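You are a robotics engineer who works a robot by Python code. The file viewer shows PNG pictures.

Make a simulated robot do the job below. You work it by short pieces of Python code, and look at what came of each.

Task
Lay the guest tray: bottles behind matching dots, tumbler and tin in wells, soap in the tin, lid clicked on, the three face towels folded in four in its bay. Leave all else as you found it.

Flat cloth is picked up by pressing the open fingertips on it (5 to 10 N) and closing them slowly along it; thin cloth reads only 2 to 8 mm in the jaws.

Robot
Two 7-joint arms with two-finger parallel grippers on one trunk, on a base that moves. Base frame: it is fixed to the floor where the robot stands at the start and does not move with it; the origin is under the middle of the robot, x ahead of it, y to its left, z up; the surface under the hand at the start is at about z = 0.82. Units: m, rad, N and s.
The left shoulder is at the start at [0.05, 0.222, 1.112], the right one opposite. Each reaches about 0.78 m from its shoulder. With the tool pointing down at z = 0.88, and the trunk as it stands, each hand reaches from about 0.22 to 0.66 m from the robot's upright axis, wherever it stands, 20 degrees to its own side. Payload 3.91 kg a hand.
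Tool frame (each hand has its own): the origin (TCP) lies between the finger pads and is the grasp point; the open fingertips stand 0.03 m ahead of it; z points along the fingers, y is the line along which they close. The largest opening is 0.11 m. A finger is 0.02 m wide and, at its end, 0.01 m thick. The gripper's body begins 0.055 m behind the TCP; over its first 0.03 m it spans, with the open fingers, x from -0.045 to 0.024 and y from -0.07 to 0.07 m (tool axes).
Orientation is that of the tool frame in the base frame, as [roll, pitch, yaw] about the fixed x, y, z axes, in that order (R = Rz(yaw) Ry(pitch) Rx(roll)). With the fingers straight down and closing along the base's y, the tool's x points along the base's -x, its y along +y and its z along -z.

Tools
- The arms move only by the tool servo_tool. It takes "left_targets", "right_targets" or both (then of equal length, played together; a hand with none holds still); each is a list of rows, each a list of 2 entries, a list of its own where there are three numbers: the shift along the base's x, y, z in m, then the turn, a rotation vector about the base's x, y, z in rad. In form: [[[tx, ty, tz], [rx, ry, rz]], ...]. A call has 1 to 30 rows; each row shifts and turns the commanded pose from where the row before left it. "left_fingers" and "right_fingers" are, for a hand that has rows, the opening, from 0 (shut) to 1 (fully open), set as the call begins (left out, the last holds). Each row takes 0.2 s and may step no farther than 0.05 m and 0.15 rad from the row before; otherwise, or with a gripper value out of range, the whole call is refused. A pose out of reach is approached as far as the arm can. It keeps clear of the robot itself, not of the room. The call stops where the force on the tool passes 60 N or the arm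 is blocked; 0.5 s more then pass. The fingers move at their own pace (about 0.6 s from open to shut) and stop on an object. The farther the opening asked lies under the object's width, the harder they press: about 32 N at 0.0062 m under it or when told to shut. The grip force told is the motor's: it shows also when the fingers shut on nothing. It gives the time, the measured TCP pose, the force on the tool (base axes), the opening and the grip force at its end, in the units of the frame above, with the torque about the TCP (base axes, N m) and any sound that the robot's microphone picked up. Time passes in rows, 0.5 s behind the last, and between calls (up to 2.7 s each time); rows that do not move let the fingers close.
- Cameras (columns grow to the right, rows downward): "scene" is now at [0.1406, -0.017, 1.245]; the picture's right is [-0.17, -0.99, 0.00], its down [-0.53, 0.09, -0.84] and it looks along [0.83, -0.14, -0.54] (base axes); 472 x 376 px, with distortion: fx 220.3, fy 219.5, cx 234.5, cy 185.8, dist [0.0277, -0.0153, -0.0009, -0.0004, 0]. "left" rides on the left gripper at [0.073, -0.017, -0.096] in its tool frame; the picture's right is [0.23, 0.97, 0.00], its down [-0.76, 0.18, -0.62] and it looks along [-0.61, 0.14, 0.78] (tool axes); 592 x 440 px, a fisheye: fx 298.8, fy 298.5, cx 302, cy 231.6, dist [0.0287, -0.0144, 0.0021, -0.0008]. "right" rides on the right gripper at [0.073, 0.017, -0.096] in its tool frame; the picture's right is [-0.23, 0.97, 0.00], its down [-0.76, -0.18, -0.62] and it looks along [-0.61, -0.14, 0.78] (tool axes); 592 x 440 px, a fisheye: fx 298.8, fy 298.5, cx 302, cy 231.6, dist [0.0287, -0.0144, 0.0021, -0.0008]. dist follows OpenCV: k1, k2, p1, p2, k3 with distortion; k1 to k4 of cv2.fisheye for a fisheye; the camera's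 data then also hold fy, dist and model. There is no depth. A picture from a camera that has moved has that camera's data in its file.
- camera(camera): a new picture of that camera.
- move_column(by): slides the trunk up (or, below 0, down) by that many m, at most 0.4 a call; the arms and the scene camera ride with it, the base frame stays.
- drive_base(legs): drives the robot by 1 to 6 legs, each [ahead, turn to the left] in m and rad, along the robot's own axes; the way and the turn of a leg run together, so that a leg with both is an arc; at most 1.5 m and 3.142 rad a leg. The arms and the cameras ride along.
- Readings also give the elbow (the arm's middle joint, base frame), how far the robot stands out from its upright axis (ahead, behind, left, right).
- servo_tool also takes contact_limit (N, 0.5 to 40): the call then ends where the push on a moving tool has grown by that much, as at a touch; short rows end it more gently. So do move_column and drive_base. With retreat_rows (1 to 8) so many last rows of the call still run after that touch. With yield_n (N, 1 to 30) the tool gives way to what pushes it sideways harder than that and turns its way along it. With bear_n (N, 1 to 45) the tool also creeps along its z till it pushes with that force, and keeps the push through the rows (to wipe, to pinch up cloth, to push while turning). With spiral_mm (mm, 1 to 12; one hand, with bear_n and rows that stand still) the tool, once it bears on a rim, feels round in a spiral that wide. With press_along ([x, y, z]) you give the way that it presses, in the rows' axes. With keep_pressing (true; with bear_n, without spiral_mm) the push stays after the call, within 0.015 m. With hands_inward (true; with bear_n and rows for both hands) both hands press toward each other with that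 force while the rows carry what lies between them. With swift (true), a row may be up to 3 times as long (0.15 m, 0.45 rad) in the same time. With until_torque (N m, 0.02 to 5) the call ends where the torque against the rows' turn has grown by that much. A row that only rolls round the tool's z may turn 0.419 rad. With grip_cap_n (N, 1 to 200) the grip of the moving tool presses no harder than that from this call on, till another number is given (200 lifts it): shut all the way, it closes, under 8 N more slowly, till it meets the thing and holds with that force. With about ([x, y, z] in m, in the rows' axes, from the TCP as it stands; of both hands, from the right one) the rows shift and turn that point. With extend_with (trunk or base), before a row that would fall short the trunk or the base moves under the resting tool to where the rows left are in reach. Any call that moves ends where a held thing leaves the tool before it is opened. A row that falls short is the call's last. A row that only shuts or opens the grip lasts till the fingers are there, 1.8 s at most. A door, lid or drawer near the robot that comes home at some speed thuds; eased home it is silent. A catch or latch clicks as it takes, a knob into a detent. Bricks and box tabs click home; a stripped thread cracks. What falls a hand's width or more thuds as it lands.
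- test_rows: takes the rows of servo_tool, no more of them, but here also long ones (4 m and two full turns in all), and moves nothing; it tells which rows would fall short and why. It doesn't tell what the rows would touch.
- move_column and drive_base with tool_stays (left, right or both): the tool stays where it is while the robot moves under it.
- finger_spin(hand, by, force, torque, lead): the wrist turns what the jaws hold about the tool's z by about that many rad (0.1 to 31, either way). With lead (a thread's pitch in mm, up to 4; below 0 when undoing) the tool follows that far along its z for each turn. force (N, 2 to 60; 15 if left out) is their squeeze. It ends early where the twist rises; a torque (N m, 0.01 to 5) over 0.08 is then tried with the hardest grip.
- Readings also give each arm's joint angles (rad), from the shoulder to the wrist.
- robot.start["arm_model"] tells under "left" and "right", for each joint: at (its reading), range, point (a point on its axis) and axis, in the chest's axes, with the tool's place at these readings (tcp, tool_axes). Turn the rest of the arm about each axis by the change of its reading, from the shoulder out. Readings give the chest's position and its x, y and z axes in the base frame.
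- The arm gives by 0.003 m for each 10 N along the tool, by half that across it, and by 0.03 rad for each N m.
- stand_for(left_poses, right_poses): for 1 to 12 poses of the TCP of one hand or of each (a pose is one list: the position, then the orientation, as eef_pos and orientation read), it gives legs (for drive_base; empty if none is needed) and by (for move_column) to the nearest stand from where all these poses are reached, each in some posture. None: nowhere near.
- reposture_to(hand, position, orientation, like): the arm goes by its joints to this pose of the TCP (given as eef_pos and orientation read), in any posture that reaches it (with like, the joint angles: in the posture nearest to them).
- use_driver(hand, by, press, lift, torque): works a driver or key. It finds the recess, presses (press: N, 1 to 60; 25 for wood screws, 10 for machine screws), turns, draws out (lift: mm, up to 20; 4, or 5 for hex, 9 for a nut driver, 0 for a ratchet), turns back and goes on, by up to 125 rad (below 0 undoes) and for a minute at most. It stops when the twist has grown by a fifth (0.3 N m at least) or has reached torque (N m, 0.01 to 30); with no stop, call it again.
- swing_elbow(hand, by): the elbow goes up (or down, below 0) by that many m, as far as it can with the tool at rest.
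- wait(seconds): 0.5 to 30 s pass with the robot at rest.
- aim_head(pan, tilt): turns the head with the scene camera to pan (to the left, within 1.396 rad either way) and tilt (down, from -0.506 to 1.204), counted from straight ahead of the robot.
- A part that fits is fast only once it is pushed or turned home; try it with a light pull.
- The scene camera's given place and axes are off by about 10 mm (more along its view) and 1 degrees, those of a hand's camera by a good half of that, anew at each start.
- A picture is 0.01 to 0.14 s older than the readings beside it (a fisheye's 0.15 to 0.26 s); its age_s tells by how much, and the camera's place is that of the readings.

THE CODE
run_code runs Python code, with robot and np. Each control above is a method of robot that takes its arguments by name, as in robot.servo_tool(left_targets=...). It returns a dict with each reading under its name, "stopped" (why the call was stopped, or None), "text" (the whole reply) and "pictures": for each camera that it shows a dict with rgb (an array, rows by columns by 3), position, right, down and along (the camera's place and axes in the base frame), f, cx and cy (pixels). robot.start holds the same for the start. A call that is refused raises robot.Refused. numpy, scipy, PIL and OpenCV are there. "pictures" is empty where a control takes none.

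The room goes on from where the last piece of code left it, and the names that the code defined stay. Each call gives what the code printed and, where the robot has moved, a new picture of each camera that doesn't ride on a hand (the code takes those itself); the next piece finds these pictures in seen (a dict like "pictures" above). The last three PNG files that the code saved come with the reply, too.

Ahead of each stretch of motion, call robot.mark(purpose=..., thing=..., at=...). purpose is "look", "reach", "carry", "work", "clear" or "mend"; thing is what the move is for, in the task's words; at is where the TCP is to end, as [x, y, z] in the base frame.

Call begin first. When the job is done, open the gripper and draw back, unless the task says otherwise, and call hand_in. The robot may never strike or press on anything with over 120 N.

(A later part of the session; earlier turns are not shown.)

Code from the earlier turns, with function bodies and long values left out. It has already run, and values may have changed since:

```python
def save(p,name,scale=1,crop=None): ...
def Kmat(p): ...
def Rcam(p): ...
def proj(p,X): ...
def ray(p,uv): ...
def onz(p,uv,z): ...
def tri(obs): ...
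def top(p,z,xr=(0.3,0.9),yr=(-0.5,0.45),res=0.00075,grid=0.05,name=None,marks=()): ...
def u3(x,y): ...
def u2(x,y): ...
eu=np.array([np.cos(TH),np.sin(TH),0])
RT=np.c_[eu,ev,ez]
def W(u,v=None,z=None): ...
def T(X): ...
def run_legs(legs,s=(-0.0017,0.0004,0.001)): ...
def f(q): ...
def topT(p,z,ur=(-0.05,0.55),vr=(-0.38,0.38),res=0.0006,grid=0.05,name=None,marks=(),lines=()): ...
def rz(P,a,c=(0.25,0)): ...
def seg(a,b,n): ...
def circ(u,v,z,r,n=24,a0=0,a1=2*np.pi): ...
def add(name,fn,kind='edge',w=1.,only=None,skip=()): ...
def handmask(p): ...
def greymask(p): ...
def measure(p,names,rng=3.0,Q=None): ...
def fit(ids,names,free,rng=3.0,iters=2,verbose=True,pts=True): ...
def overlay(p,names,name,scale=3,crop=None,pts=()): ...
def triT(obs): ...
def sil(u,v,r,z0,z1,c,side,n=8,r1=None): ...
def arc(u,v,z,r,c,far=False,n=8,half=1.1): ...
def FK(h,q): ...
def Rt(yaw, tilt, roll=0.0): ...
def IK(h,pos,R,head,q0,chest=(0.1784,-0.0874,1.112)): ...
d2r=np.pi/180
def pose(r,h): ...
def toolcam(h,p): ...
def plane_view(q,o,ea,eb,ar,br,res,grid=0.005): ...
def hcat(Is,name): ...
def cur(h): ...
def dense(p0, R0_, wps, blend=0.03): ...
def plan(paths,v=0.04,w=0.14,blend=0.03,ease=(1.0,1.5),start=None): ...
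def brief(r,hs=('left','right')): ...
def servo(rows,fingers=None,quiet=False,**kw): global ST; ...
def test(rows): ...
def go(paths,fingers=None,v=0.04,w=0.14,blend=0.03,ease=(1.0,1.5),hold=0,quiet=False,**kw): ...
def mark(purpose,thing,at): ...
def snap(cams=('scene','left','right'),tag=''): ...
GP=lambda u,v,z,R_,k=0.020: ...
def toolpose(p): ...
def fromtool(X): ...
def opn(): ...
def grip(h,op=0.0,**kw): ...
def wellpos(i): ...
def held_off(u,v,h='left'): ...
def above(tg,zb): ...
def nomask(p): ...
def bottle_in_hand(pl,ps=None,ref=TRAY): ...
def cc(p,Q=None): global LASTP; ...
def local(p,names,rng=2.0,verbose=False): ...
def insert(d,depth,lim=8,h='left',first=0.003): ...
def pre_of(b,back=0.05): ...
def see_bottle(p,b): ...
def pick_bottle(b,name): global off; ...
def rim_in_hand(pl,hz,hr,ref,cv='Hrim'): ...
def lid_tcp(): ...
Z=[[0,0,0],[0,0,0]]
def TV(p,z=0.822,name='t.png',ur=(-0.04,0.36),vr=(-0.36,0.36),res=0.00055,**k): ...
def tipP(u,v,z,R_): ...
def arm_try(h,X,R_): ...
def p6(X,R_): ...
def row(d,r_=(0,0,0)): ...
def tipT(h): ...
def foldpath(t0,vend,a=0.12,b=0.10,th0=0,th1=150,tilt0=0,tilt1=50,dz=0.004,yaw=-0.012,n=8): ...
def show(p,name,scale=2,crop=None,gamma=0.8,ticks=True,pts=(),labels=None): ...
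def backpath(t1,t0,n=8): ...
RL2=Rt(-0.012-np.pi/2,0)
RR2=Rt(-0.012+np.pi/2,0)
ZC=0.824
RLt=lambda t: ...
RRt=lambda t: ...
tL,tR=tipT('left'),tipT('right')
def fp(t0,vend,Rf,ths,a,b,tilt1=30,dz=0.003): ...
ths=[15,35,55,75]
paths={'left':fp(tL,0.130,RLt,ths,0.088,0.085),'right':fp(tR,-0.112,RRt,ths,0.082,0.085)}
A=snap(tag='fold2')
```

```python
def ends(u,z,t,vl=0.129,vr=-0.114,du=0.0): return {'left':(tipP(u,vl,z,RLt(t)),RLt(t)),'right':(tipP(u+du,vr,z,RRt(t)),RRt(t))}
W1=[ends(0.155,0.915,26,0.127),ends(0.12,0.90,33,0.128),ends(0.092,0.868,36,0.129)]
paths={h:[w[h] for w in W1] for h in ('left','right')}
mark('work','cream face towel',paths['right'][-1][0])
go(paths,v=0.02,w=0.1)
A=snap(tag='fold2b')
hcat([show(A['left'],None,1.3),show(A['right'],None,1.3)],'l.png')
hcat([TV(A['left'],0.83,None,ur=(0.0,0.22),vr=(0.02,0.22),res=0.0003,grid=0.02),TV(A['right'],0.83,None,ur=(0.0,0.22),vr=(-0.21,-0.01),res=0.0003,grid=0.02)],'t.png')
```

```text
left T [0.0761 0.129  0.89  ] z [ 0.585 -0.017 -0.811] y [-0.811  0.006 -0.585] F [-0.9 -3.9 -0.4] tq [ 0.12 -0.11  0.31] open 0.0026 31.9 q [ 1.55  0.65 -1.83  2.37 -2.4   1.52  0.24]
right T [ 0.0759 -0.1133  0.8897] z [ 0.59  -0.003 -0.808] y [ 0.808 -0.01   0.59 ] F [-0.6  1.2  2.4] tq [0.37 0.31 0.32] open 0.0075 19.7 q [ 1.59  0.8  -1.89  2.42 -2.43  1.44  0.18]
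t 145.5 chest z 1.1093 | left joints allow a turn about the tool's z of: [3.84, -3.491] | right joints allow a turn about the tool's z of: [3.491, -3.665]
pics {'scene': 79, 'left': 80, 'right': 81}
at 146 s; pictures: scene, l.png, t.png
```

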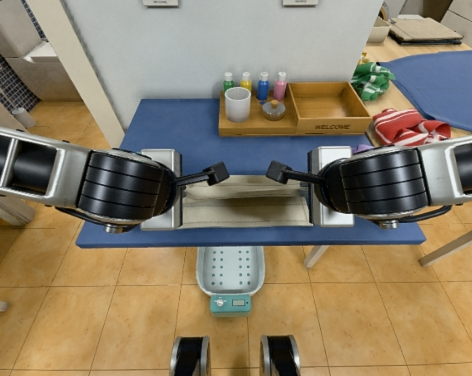

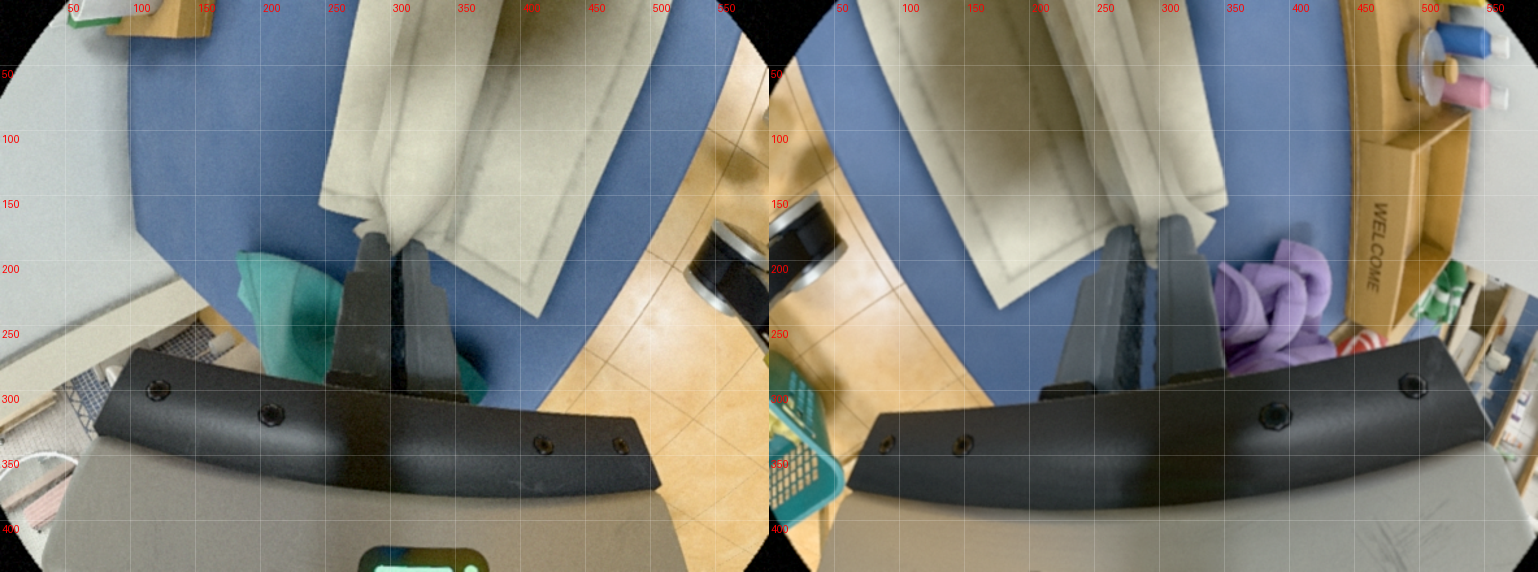

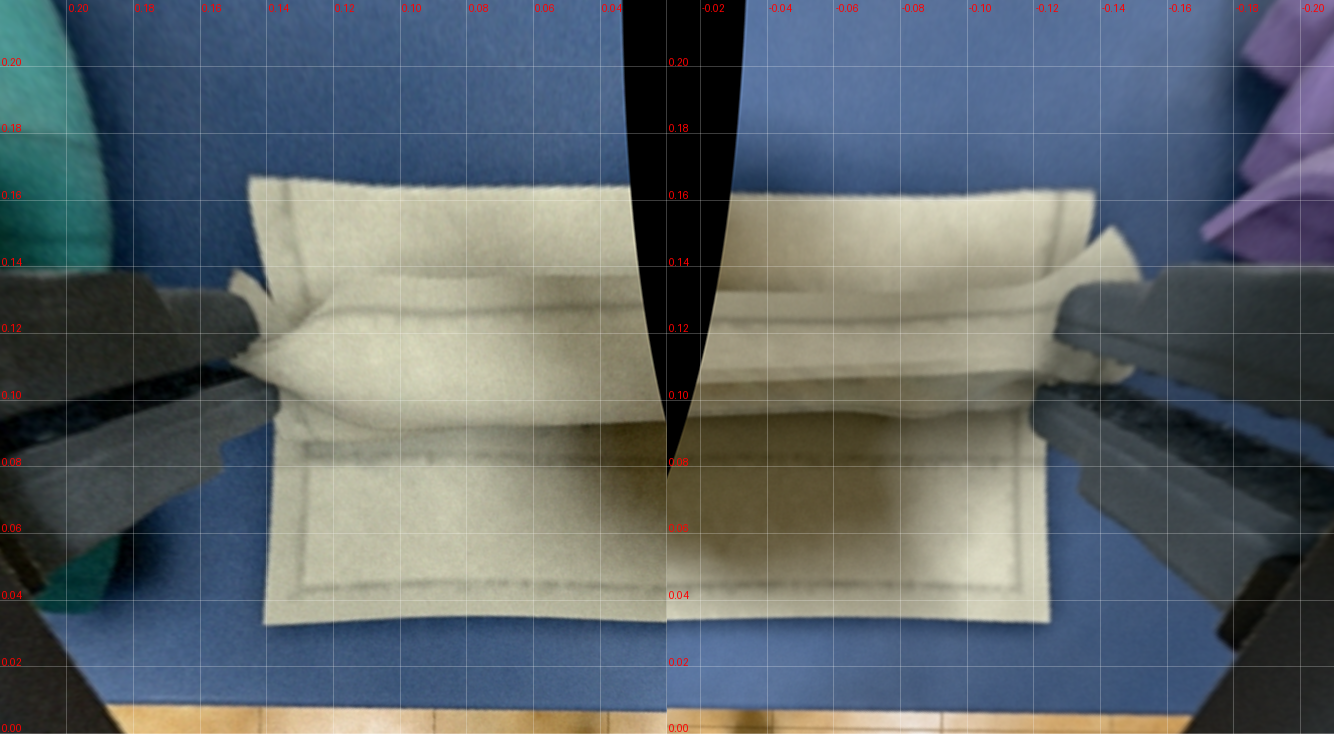

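```python
W1=[ends(0.104,0.866,46,0.129,-0.113)]
paths={h:[w[h] for w in W1] for h in ('left','right')}
rows=plan(paths,v=0.01,w=0.06); t=test(rows); assert 'every row' in t['text']
servo(rows)
A=snap(('left','right'),tag='fold2c')
I1=[TV(A['left'],0.83,None,ur=(0.0,0.2),vr=(0.04,0.18),res=0.0004,grid=0.02),TV(A['right'],0.83,None,ur=(0.0,0.2),vr=(-0.17,-0.03),res=0.0004,grid=0.02)]
mark('clear','cream face towel',cur('right')[0])
servo({'left':[Z],'right':[Z]},fingers={'left':0.03,'right':0.03})
A=snap(tag='fold2d')
hcat([show(A['left'],None,1.3),show(A['right'],None,1.3)],'l.png')
hcat(I1+[TV(A['left'],0.83,None,ur=(0.0,0.2),vr=(0.04,0.18),res=0.0004,grid=0.02),TV(A['right'],0.83,None,ur=(0.0,0.2),vr=(-0.17,-0.03),res=0.0004,grid=0.02)],'t.png')
```

```text
test 5 rows: every row is in reach
left T [0.0846 0.129  0.8841] z [ 0.722 -0.008 -0.692] y [-0.692  0.005 -0.722] F [-1.8 -2.6 -0.3] tq [-0.09  0.01  0.07] open 0.0026 32.3 q [ 1.5   0.61 -1.92  2.38 -2.67  1.59  0.33]
right T [ 0.0856 -0.1129  0.884 ] z [ 0.717 -0.012 -0.697] y [ 0.697 -0.012  0.717] F [0.9 3.5 0. ] tq [ 0.15  0.24 -0.05] open 0.0075 19.5 q [ 1.53  0.77 -1.96  2.43 -2.7   1.5   0.27]
t 146.9 chest z 1.1095 | left joints allow a turn about the tool's z of: [4.014, -2.967] | right joints allow a turn about the tool's z of: [3.142, -3.84]
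pics {'left': 82, 'right': 83}
left T [0.0854 0.1301 0.8839] z [ 0.722 -0.002 -0.692] y [-0.692  0.011 -0.722] F [-1.9  0.7  0.4] tq [-0.09  0.    0.1 ] open 0.0296 0.1 q [ 1.5   0.61 -1.92  2.38 -2.67  1.6   0.33]
right T [ 0.0854 -0.1136  0.8841] z [ 0.718 -0.018 -0.696] y [ 0.696 -0.005  0.718] F [0.4 1.  0.2] tq [ 0.01  0.32 -0.21] open 0.0296 0.0 q [ 1.53  0.77 -1.96  2.43 -2.7   1.5   0.26]
t 147.5 chest z 1.1095 | left joints allow a turn about the tool's z of: [4.014, -2.967] | right joints allow a turn about the tool's z of: [3.142, -3.84]
pics {'scene': 84, 'left': 85, 'right': 86}
at 148 s; pictures: scene, l.png, t.png
```

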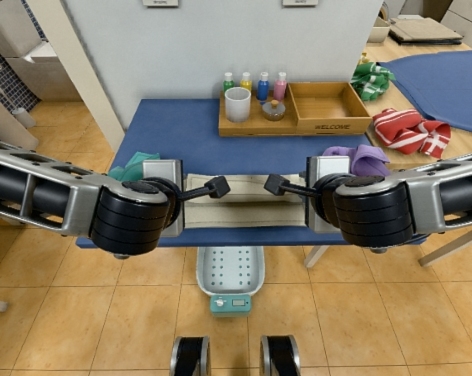

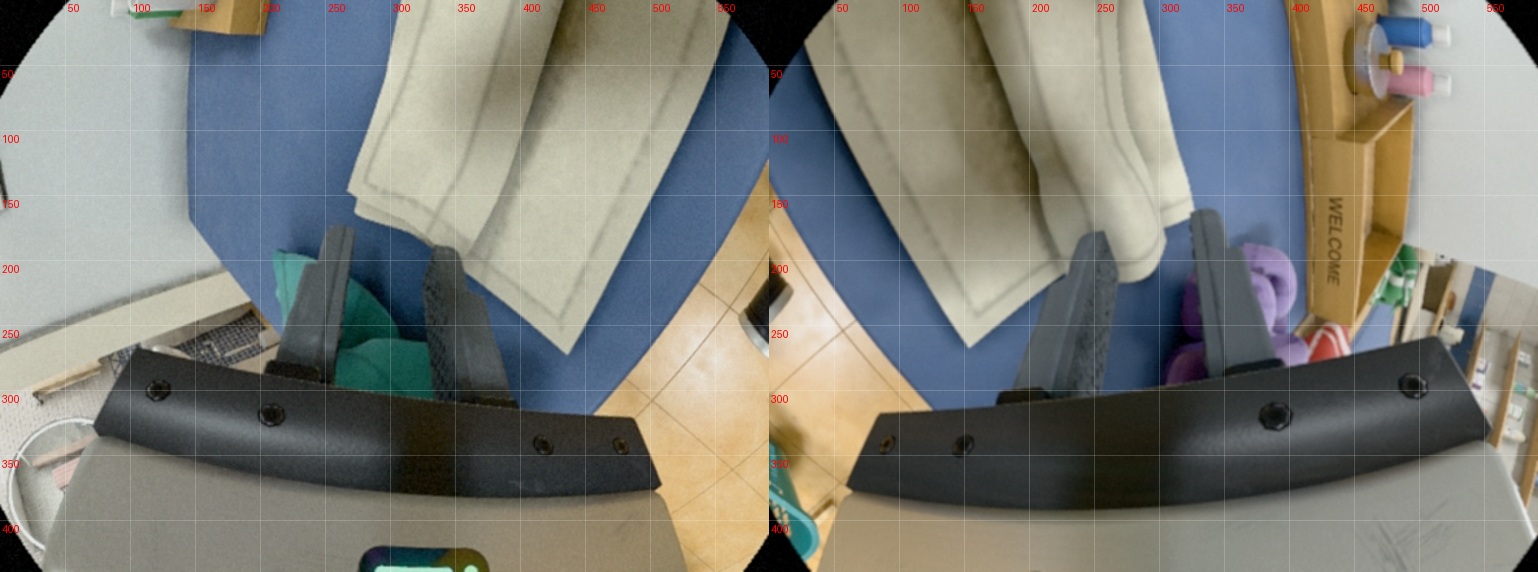

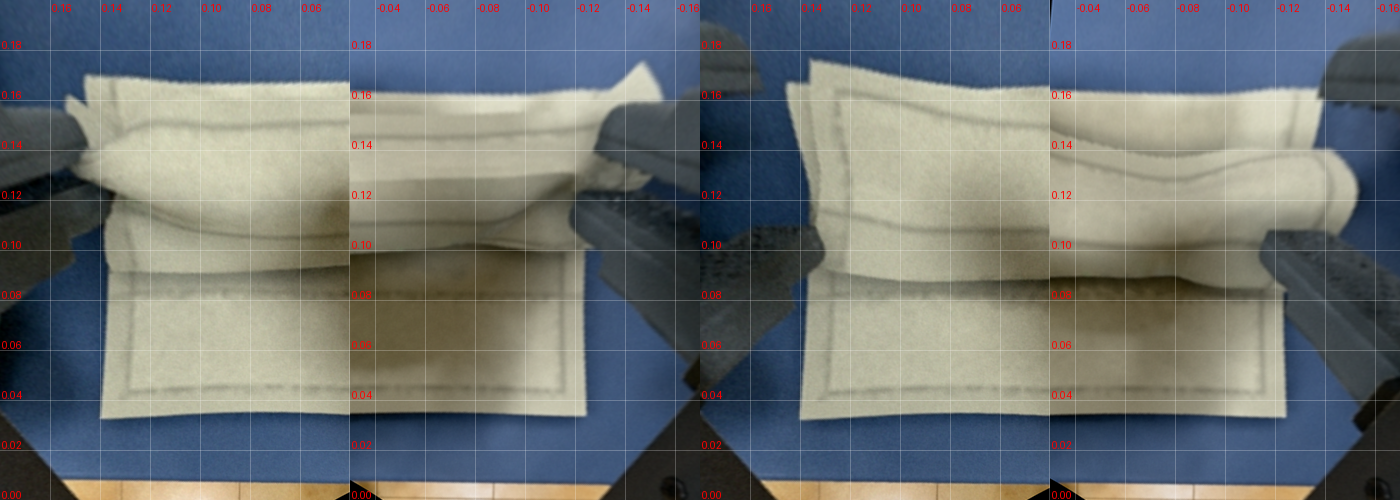

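```python
show(A['scene'],'s.png',8,crop=(160,150,330,250))
show(A['left'],'l.png',3,crop=(200,0,592,300)); show(A['right'],'r.png',3,crop=(0,0,392,300))
```

```text
at 148 s; pictures: s.png, l.png, r.png
```

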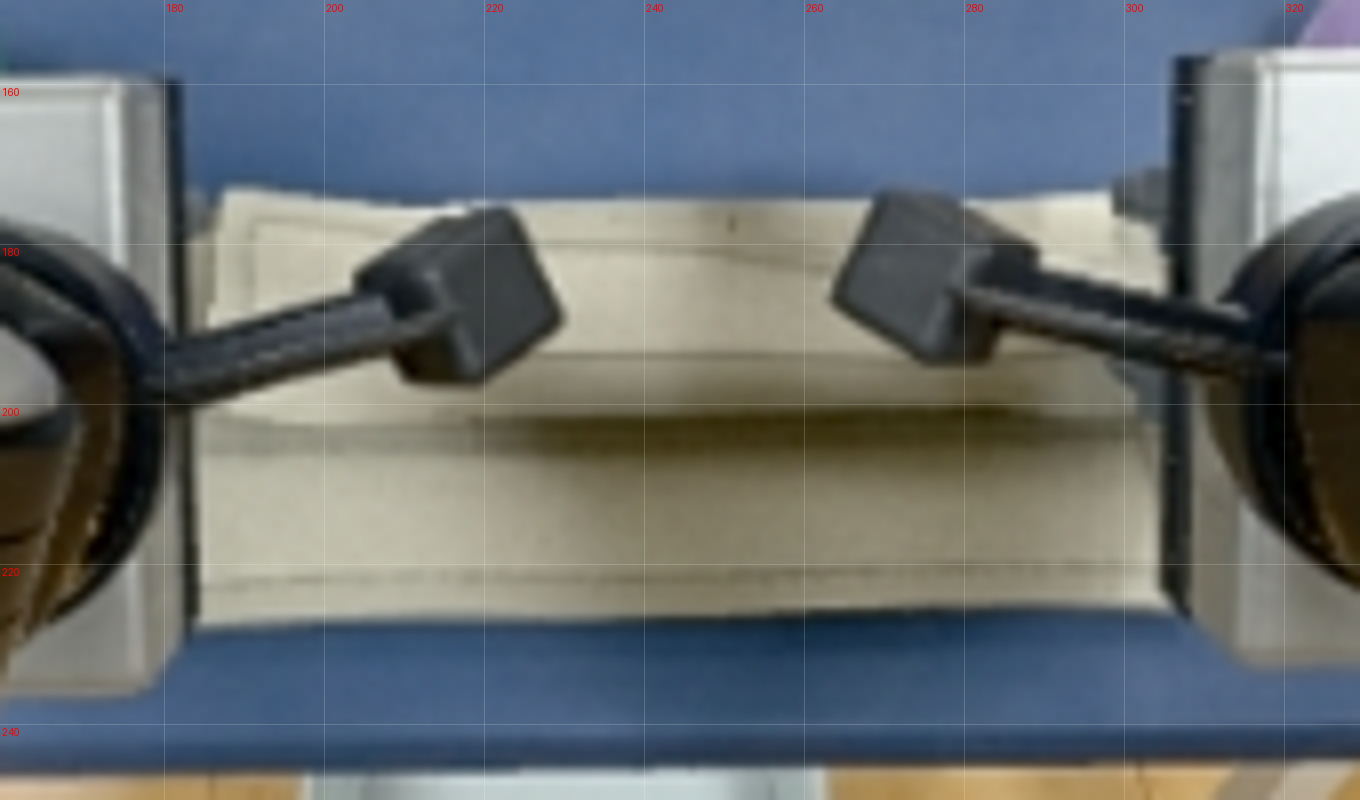

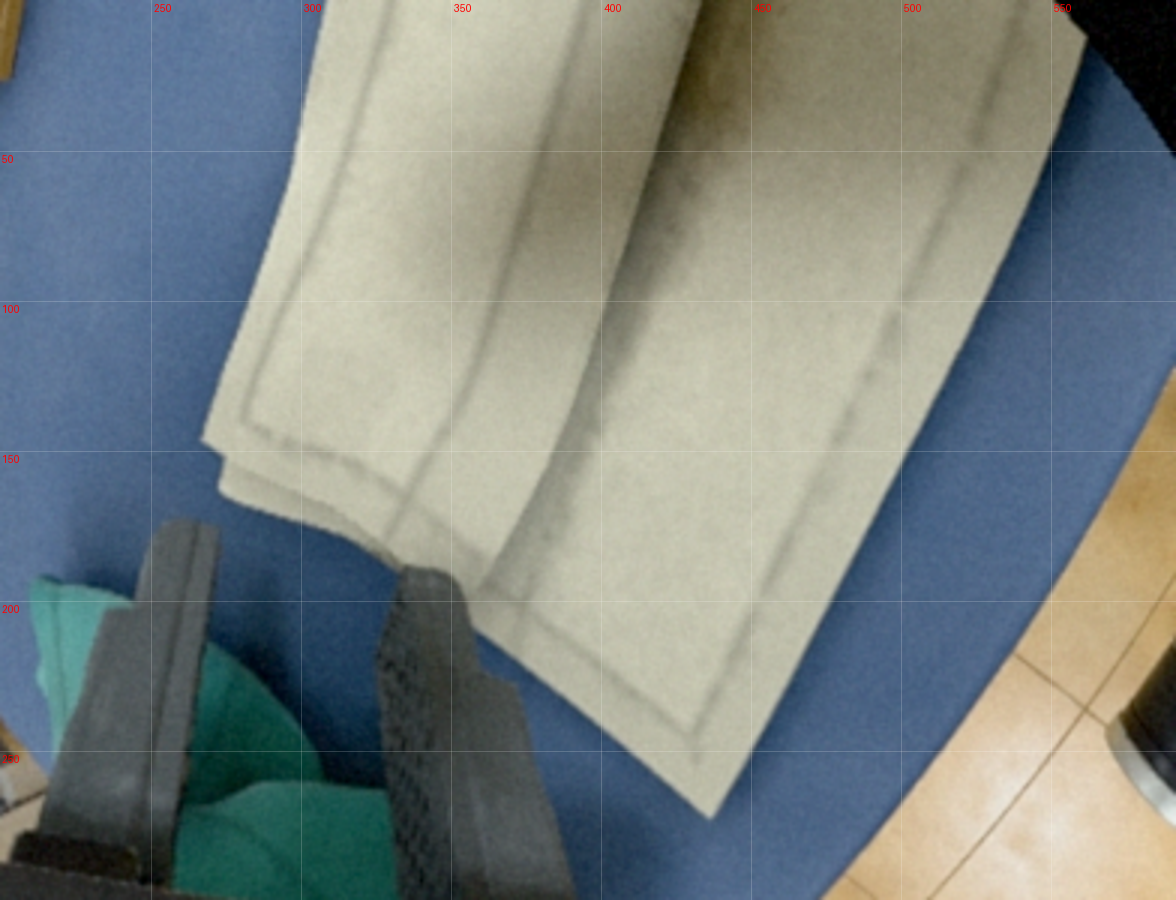

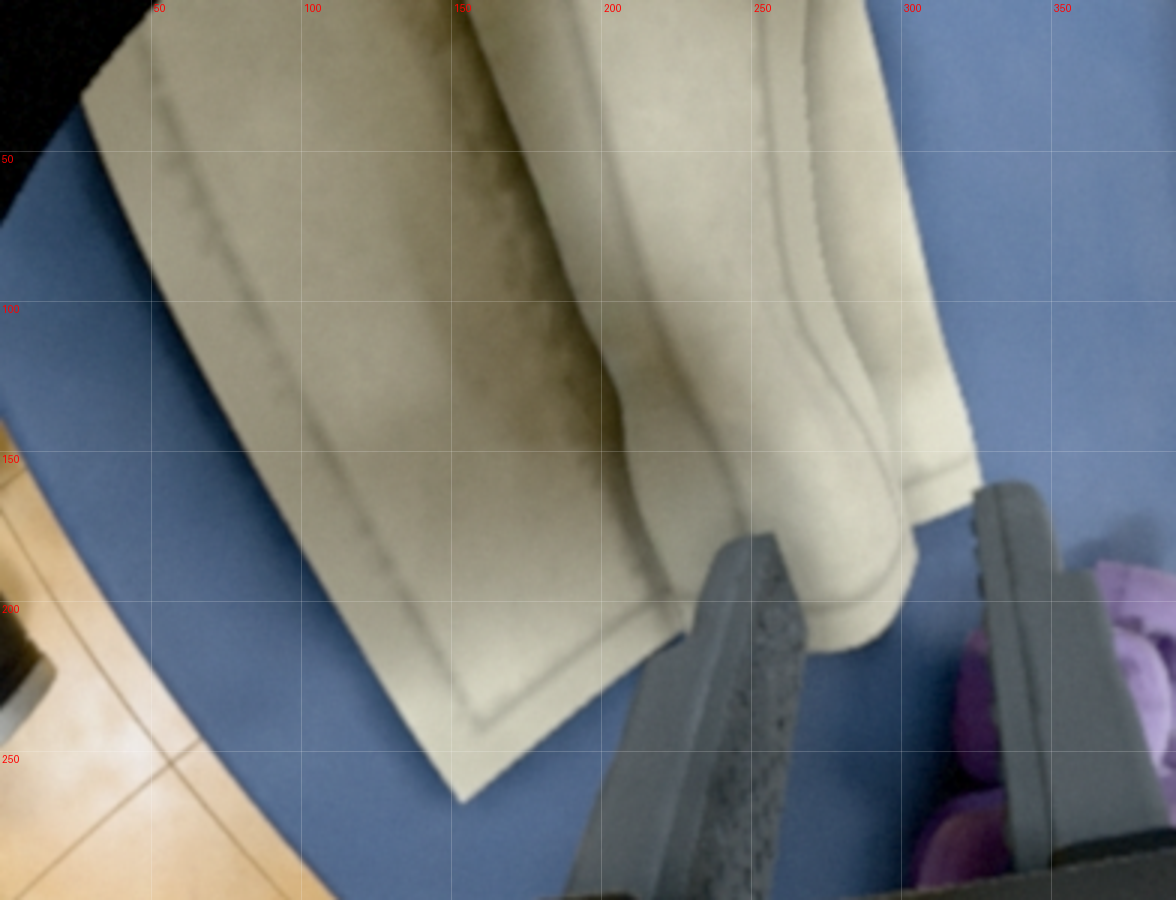

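```python
s_,l_,r_=A['scene']['id'],A['left']['id'],A['right']['id']
print('cuff L corner',triT([(s_,(187.3,172.7)),(l_,(266.5,146))]))
print('hem corner',triT([(s_,(191,176.5)),(l_,(280.5,140))]))
print('near L',triT([(s_,(184,228)),(l_,(436,272.5))]))
print('fold R',triT([(s_,(298.5,173.5)),(r_,(325,163))]))
# lines along v: intersect the sight planes of two cameras at a given v
def atv(p,uvs,v):
    q=cc(p); o=T(q['position']); d=ray(q,uvs)@RT
    n=np.cross(d[0],d[1]); return n,o
def line_uz(obs,v):
    A_=[];b_=[]
    for p,uvs in obs:
        n,o=atv(p,uvs,v); n/=np.linalg.norm(n); A_.append([n[0],n[2]]); b_.append(n@o-n[1]*v)
    return np.linalg.lstsq(np.array(A_),np.array(b_),rcond=None)[0]
print('stripe1 mid',line_uz([(A['scene'],[(230,193.7),(250,193.6)]),(A['left'],[(393,0),(381,50)])],0.02))
print('hem mid',line_uz([(A['scene'],[(228,179.8),(240,180.2)]),(A['left'],[(329,0),(315,50)])],0.02))
for p in (A['scene'],A['left'],A['right']): print(T(cc(p)['position']))
print(tipT('left'),tipT('right'))
```

```text
cuff L corner (array([0.1604, 0.1266, 0.8449]), [[-0.1, 0.2], [-0.6, -0.4]])
hem corner (array([0.1487, 0.1173, 0.845 ]), [[-0.1, 0.3], [-0.8, -0.6]])
near L (array([0.0272, 0.1212, 0.85  ]), [[-2.3, -2.5], [13.2, -4.1]])
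fold R (array([ 0.1274, -0.1095,  0.8699]), [[0.3, 1.2], [4.7, -2.4]])
stripe1 mid [0.0973 0.8493]
hem mid [0.1507 0.8285]
[-0.1667  0.0292  1.2118]
[0.0231 0.05   0.967 ]
[ 0.0327 -0.042   0.9646]
[0.1046 0.13   0.8656] [ 0.1044 -0.1141  0.8656]
at 148 s; pictures: none, as the robot has not moved
```

```python
RV=Rt(-0.012,0)
Rm=lambda h,t,f: Rt(-0.012,t*d2r,(1 if h=='left' else -1)*f*np.pi/2)
vv={'left':0.110,'right':-0.0927}; v0={'left':0.13,'right':-0.114}
paths={h:[(tipP(0.085,v0[h],0.89,Rm(h,36,1)),Rm(h,36,1),0.015),(tipP(0.055,(vv[h]+v0[h])/2,0.885,Rm(h,10,0.4)),Rm(h,10,0.4),0.015),(tipP(0.048,vv[h],0.855,RV),RV,0.01),(tipP(0.048,vv[h],0.830,RV),RV)] for h in vv}
rows=plan(paths,v=0.02,w=0.145,ease=(1,2)); t=test(rows); assert 'every row' in t['text']
mark('mend','cream face towel',paths['right'][-1][0])
servo(rows,{'left':0.046,'right':0.046},quiet=True)
servo({'left':[Z]*3,'right':[Z]*3},bear_n=7)
A=snap(('left','right'),tag='press3')
hcat([show(A['left'],None,2,crop=(130,30,480,330)),show(A['right'],None,2,crop=(130,30,480,330))],'l.png')
```

```text
test 16 rows: every row is in reach
left T [0.0479 0.1095 0.8537] z [ 0.004 -0.002 -1.   ] y [-0.01  -1.     0.002] F [0.1 0.1 7.1] tq [0.16 0.04 0.19] open 0.0455 0.0 q [ 1.28  0.57 -1.5   2.04 -1.83  1.6   1.45]
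right T [ 0.0485 -0.0924  0.8535] z [ 0.004 -0.002 -1.   ] y [-0.017 -1.     0.002] F [-0.6 -2.6  8.5] tq [0.12 0.1  0.1 ] open 0.0455 0.0 q [ 1.38  0.7  -1.61  2.08 -1.78  1.5   1.4 ]
t 152.1 chest z 1.1137 | left joints allow a turn about the tool's z of: [4.363, -1.745] | right joints allow a turn about the tool's z of: [1.571, -4.363]
pics {'left': 87, 'right': 88}
at 152 s; pictures: scene, l.png
```

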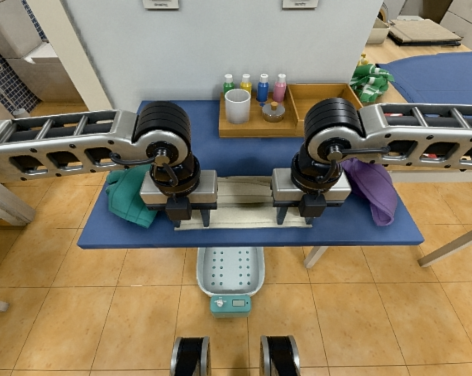

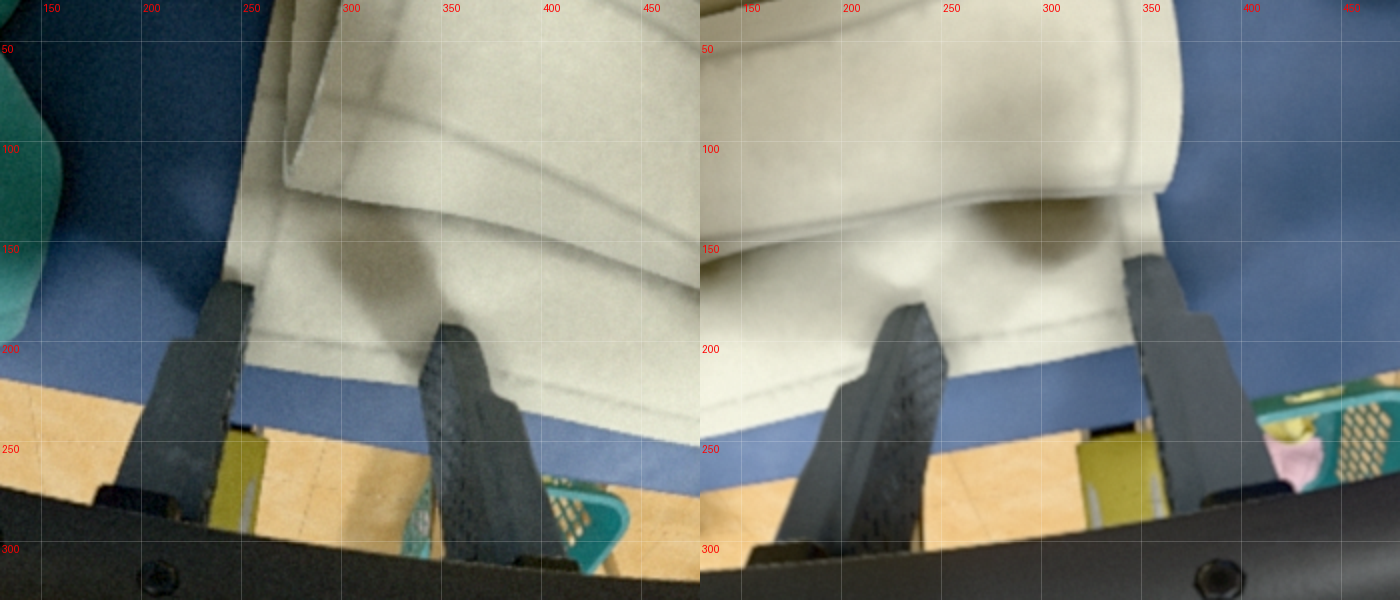

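```python
r=servo({'left':[row((0,-0.0045,0))]*4+[Z]*2,'right':[row((0,0.0045,0))]*4+[Z]*2},fingers={'left':0,'right':0},bear_n=7,grip_cap_n=30)
assert 0.002<r['left_opening']<0.009 and 0.002<r['right_opening']<0.009
tL,tR=tipT('left'),tipT('right'); print(tL,tR)
def both(lst,vl,vr,dur=0.0,Rf=None):
    out={'left':[],'right':[]}
    for w in lst:
        u,z=w[:2]; t=w[2] if len(w)>2 else 0; R_=Rt(-0.012,t*d2r)
        out['left'].append((tipP(u,vl,z,R_),R_)); out['right'].append((tipP(u+dur,vr,z,R_),R_))
    return out
VL,VR=tL[1]+0.001,tR[1]-0.001
paths=both([(0.055,0.87),(0.09,0.96),(0.09,1.07),(0.02,1.115)],VL,VR)
rows=plan(paths,v=0.03,blend=0.04,ease=(2,2.5)); t=test(rows); assert 'every row' in t['text']
mark('work','cream face towel',paths['right'][-1][0])
servo(rows)
A=snap(tag='hang')
hcat([show(A['left'],None,1.3),show(A['right'],None,1.3)],'l.png'); show(A['scene'],'s.png',3)
```

```text
left T [0.0482 0.0921 0.8536] z [-0. -0. -1.] y [-0.008 -1.     0.   ] F [-1.8  0.1  5.4] tq [ 0.14 -0.51  0.19] open 0.0044 32.3 q [ 1.28  0.51 -1.5   2.   -1.83  1.61  1.48]
right T [ 0.0486 -0.0751  0.8535] z [ 0.009 -0.007 -1.   ] y [-0.018 -1.     0.007] F [ 0.7 -2.8  7.4] tq [ 0.2   0.07 -0.06] open 0.0055 8.0 q [ 1.38  0.64 -1.61  2.06 -1.79  1.52  1.44]
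t 153.8 chest z 1.1133 | left joints allow a turn about the tool's z of: [4.538, -1.571] | right joints allow a turn about the tool's z of: [1.571, -4.363]
[0.0482 0.0921 0.8271] [ 0.0488 -0.0753  0.827 ]
test 14 rows: every row is in reach
left T [0.0198 0.0933 1.1389] z [ 0.  0. -1.] y [-0.017 -1.    -0.   ] F [ 0.9 -2.  -0.9] tq [ 0.25 -0.03  0.1 ] open 0.0044 31.8 q [ 2.13  0.48 -1.45  1.85 -0.98  1.78  1.46]
right T [ 0.0198 -0.0757  1.1382] z [-0.01   0.004 -1.   ] y [-0.01  -1.    -0.004] F [ 0.5 -0.5 -2. ] tq [ 0.27  0.27 -0.08] open 0.0055 7.0 q [ 2.13  0.6  -1.46  1.9  -0.96  1.8   1.4 ]
t 156.9 chest z 1.1129 | left joints allow a turn about the tool's z of: [4.538, -2.269] | right joints allow a turn about the tool's z of: [2.269, -4.538]
pics {'scene': 89, 'left': 90, 'right': 91}
at 157 s; pictures: scene, l.png, s.png
```

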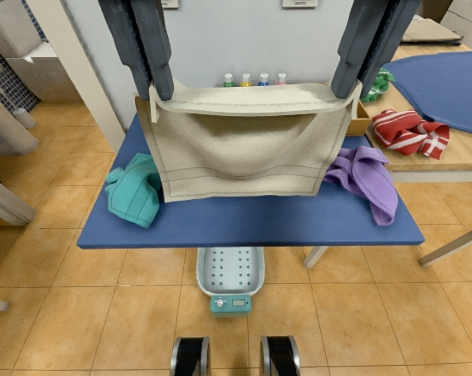

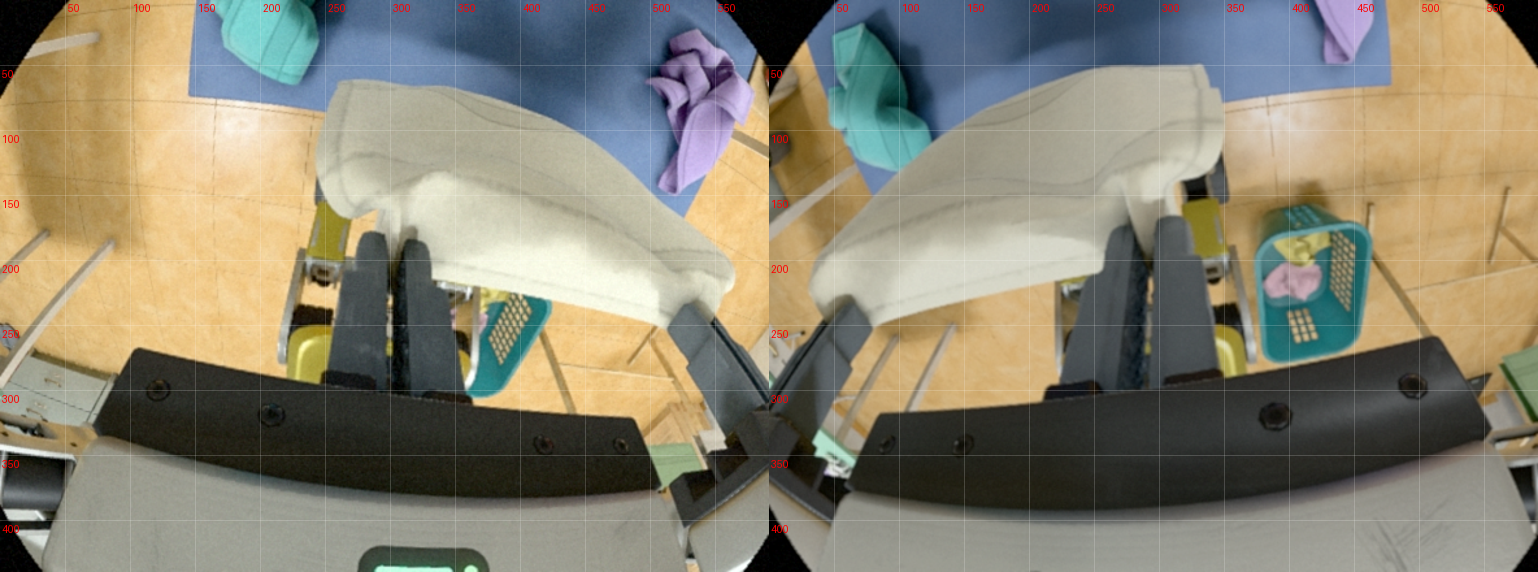

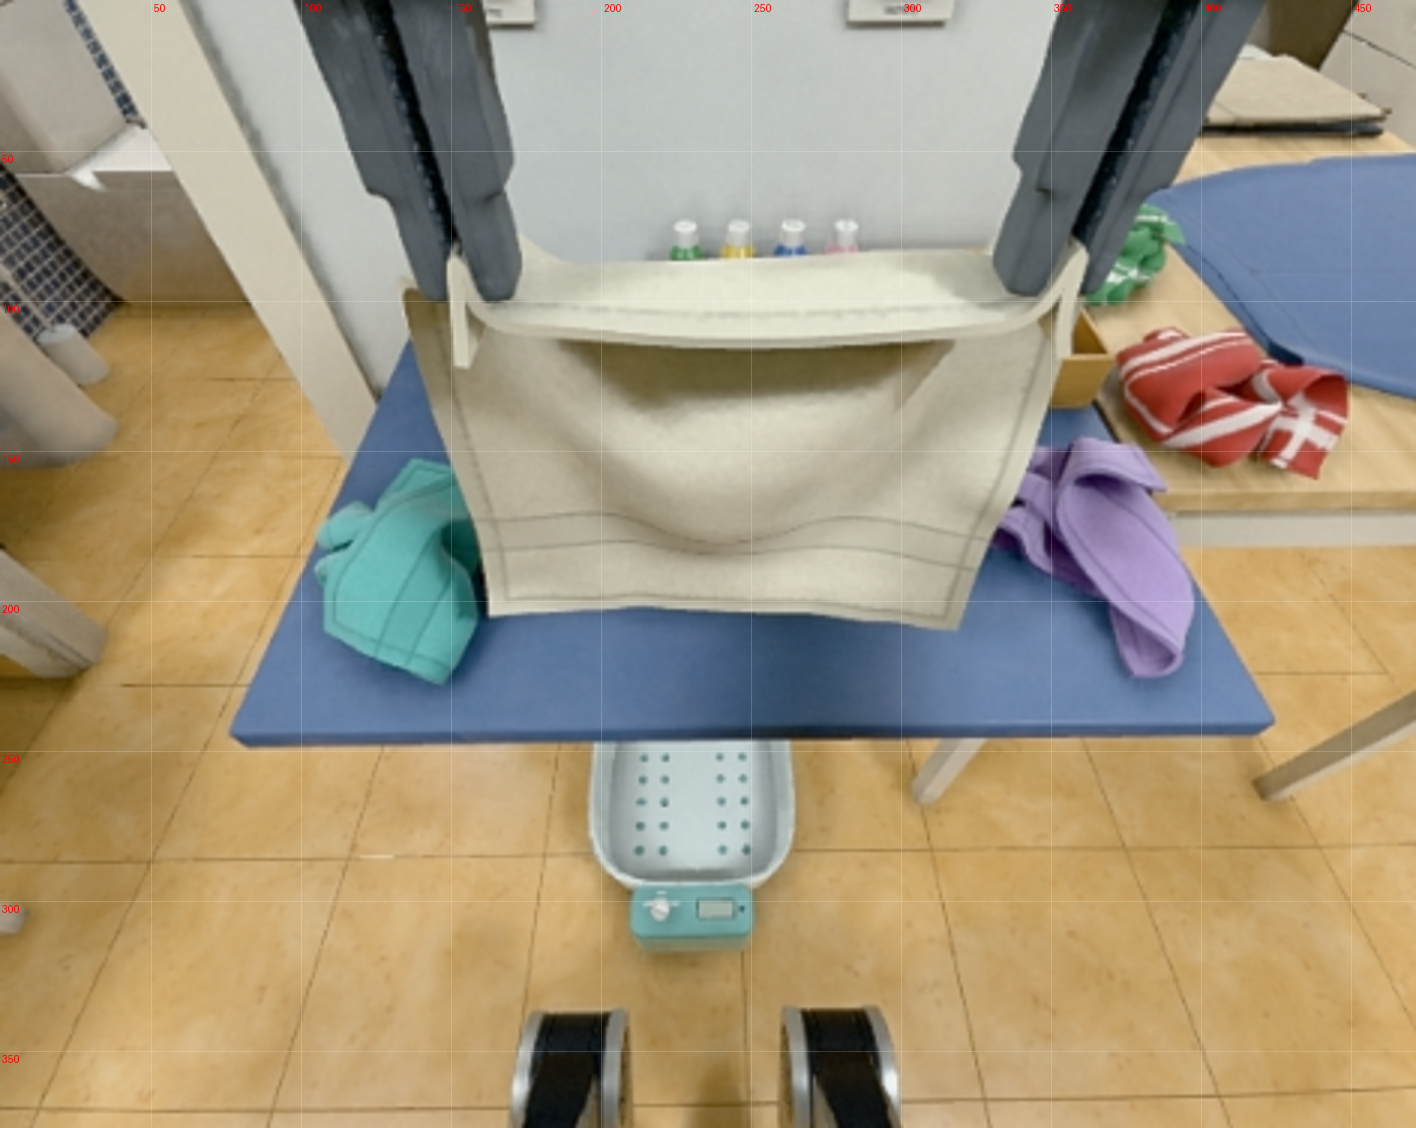

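```python
def atplane(p,uv,axis,val):
    q=cc(p); o=T(q['position']); d=ray(q,uv)@RT; return o+d*((val-o[axis])/d[:,axis])[:,None]
for z in (0.85,0.87,0.89):
    X=atplane(A['scene'],[(162.7,204.8),(318.6,209.5)],2,z); print(z,X.round(3).tolist(),np.linalg.norm(X[0]-X[1]).round(3))
```

```text
0.85 [[0.076, 0.165, 0.85], [0.057, -0.139, 0.85]] 0.304
0.87 [[0.062, 0.158, 0.87], [0.045, -0.13, 0.87]] 0.288
0.89 [[0.049, 0.15, 0.89], [0.033, -0.12, 0.89]] 0.271
at 157 s; pictures: none, as the robot has not moved
```

```python
paths=both([(0.05,1.058),(0.088,1.03),(0.222,0.912)],VL,VR)
mark('work','cream face towel',paths['right'][-1][0])
go(paths,v=0.02,blend=0.02,ease=(1.5,2))
A=snap(tag='lay1')
hcat([show(A['left'],None,1.3),show(A['right'],None,1.3)],'l.png'); TV(A['scene'],0.825)
```

```text
left T [0.2224 0.0921 0.9372] z [-0.003  0.002 -1.   ] y [-0.008 -1.    -0.002] F [ 0.1 -0.6 -0.8] tq [-0.01  0.01  0.28] open 0.0044 31.7 q [ 1.69  0.28 -1.71  1.22 -1.43  1.51  0.93]
right T [ 0.2222 -0.0761  0.9384] z [ 0.003 -0.006 -1.   ] y [-0.011 -1.     0.006] F [-0.3 -0.4 -1.1] tq [ 0.2   0.06 -0.1 ] open 0.0055 7.0 q [ 1.7   0.37 -1.73  1.27 -1.43  1.5   0.89]
t 161.2 chest z 1.1124 | left joints allow a turn about the tool's z of: [3.84, -2.094] | right joints allow a turn about the tool's z of: [2.094, -3.84]
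pics {'scene': 92, 'left': 93, 'right': 94}
at 161 s; pictures: scene, l.png, t.png
```

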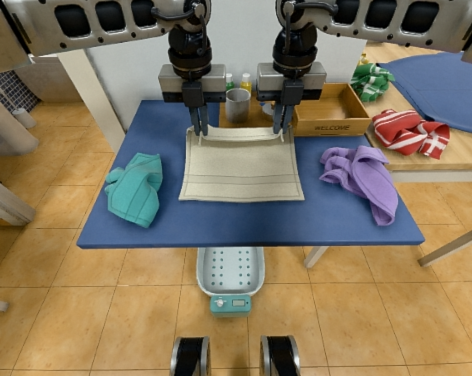

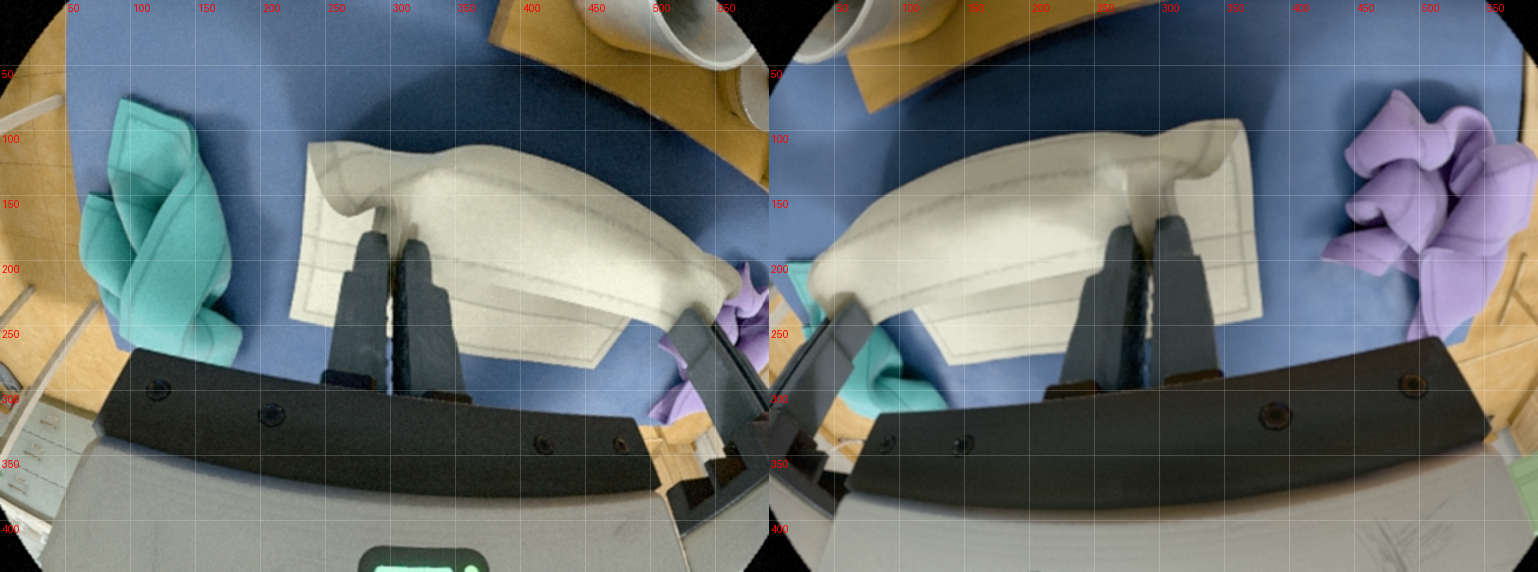

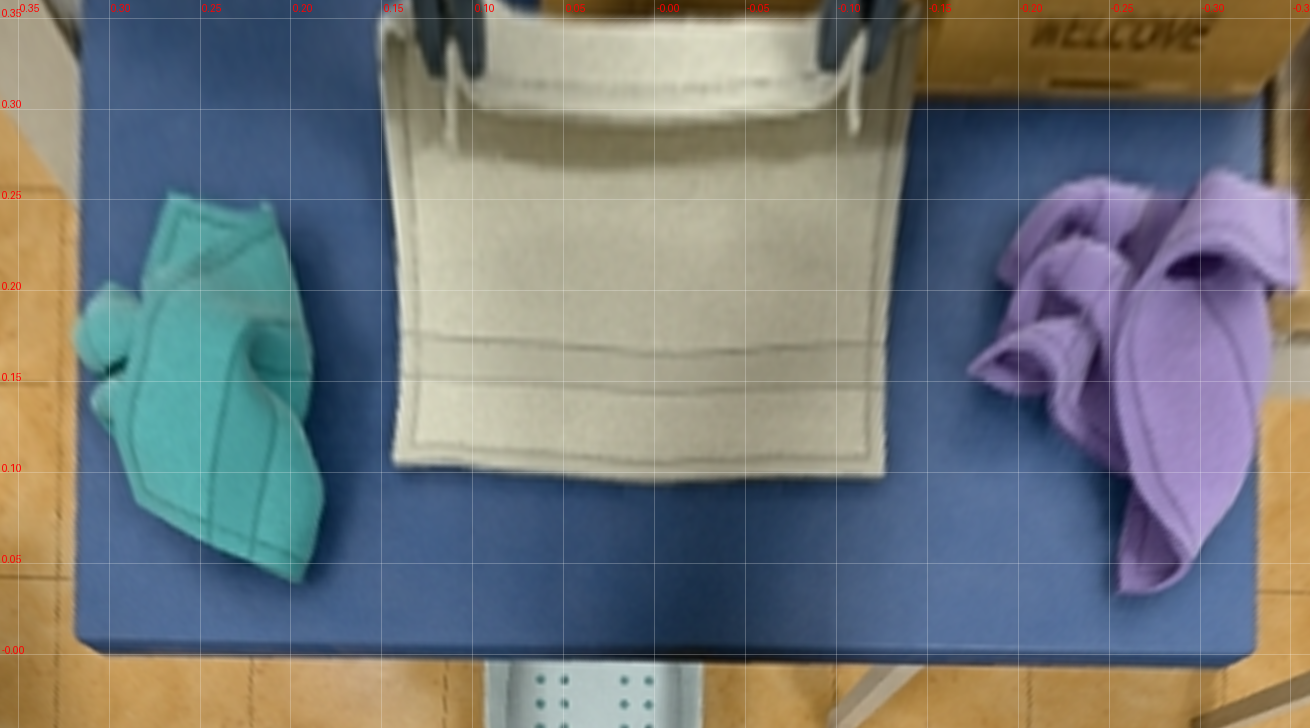

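```python
paths=both([(0.205,0.888),(0.155,0.864),(0.121,0.845),(0.118,0.837)],0.0915,-0.0755,dur=-0.006)
mark('work','cream face towel',paths['right'][-1][0])
go(paths,v=0.016,blend=0.02,ease=(1.5,2))
A=snap(tag='lay2')
hcat([show(A['left'],None,1.3),show(A['right'],None,1.3)],'l.png'); TV(A['scene'],0.827)
```

```text
left T [0.1177 0.092  0.8639] z [ 0.     0.002 -1.   ] y [-0.013 -1.    -0.002] F [-0.3 -0.7 -1.7] tq [ 0.11 -0.17  0.27] open 0.0044 31.9 q [ 1.61  0.44 -1.82  1.74 -1.57  1.34  1.29]
right T [ 0.1118 -0.0755  0.8638] z [-0.003  0.004 -1.   ] y [-0.011 -1.    -0.004] F [-0.9 -0.9  0.9] tq [ 0.24  0.14 -0.08] open 0.0055 7.6 q [ 1.61  0.56 -1.81  1.81 -1.59  1.35  1.25]
t 163.7 chest z 1.1131 | left joints allow a turn about the tool's z of: [4.189, -1.571] | right joints allow a turn about the tool's z of: [1.745, -4.189]
pics {'scene': 95, 'left': 96, 'right': 97}
at 164 s; pictures: scene, l.png, t.png
```

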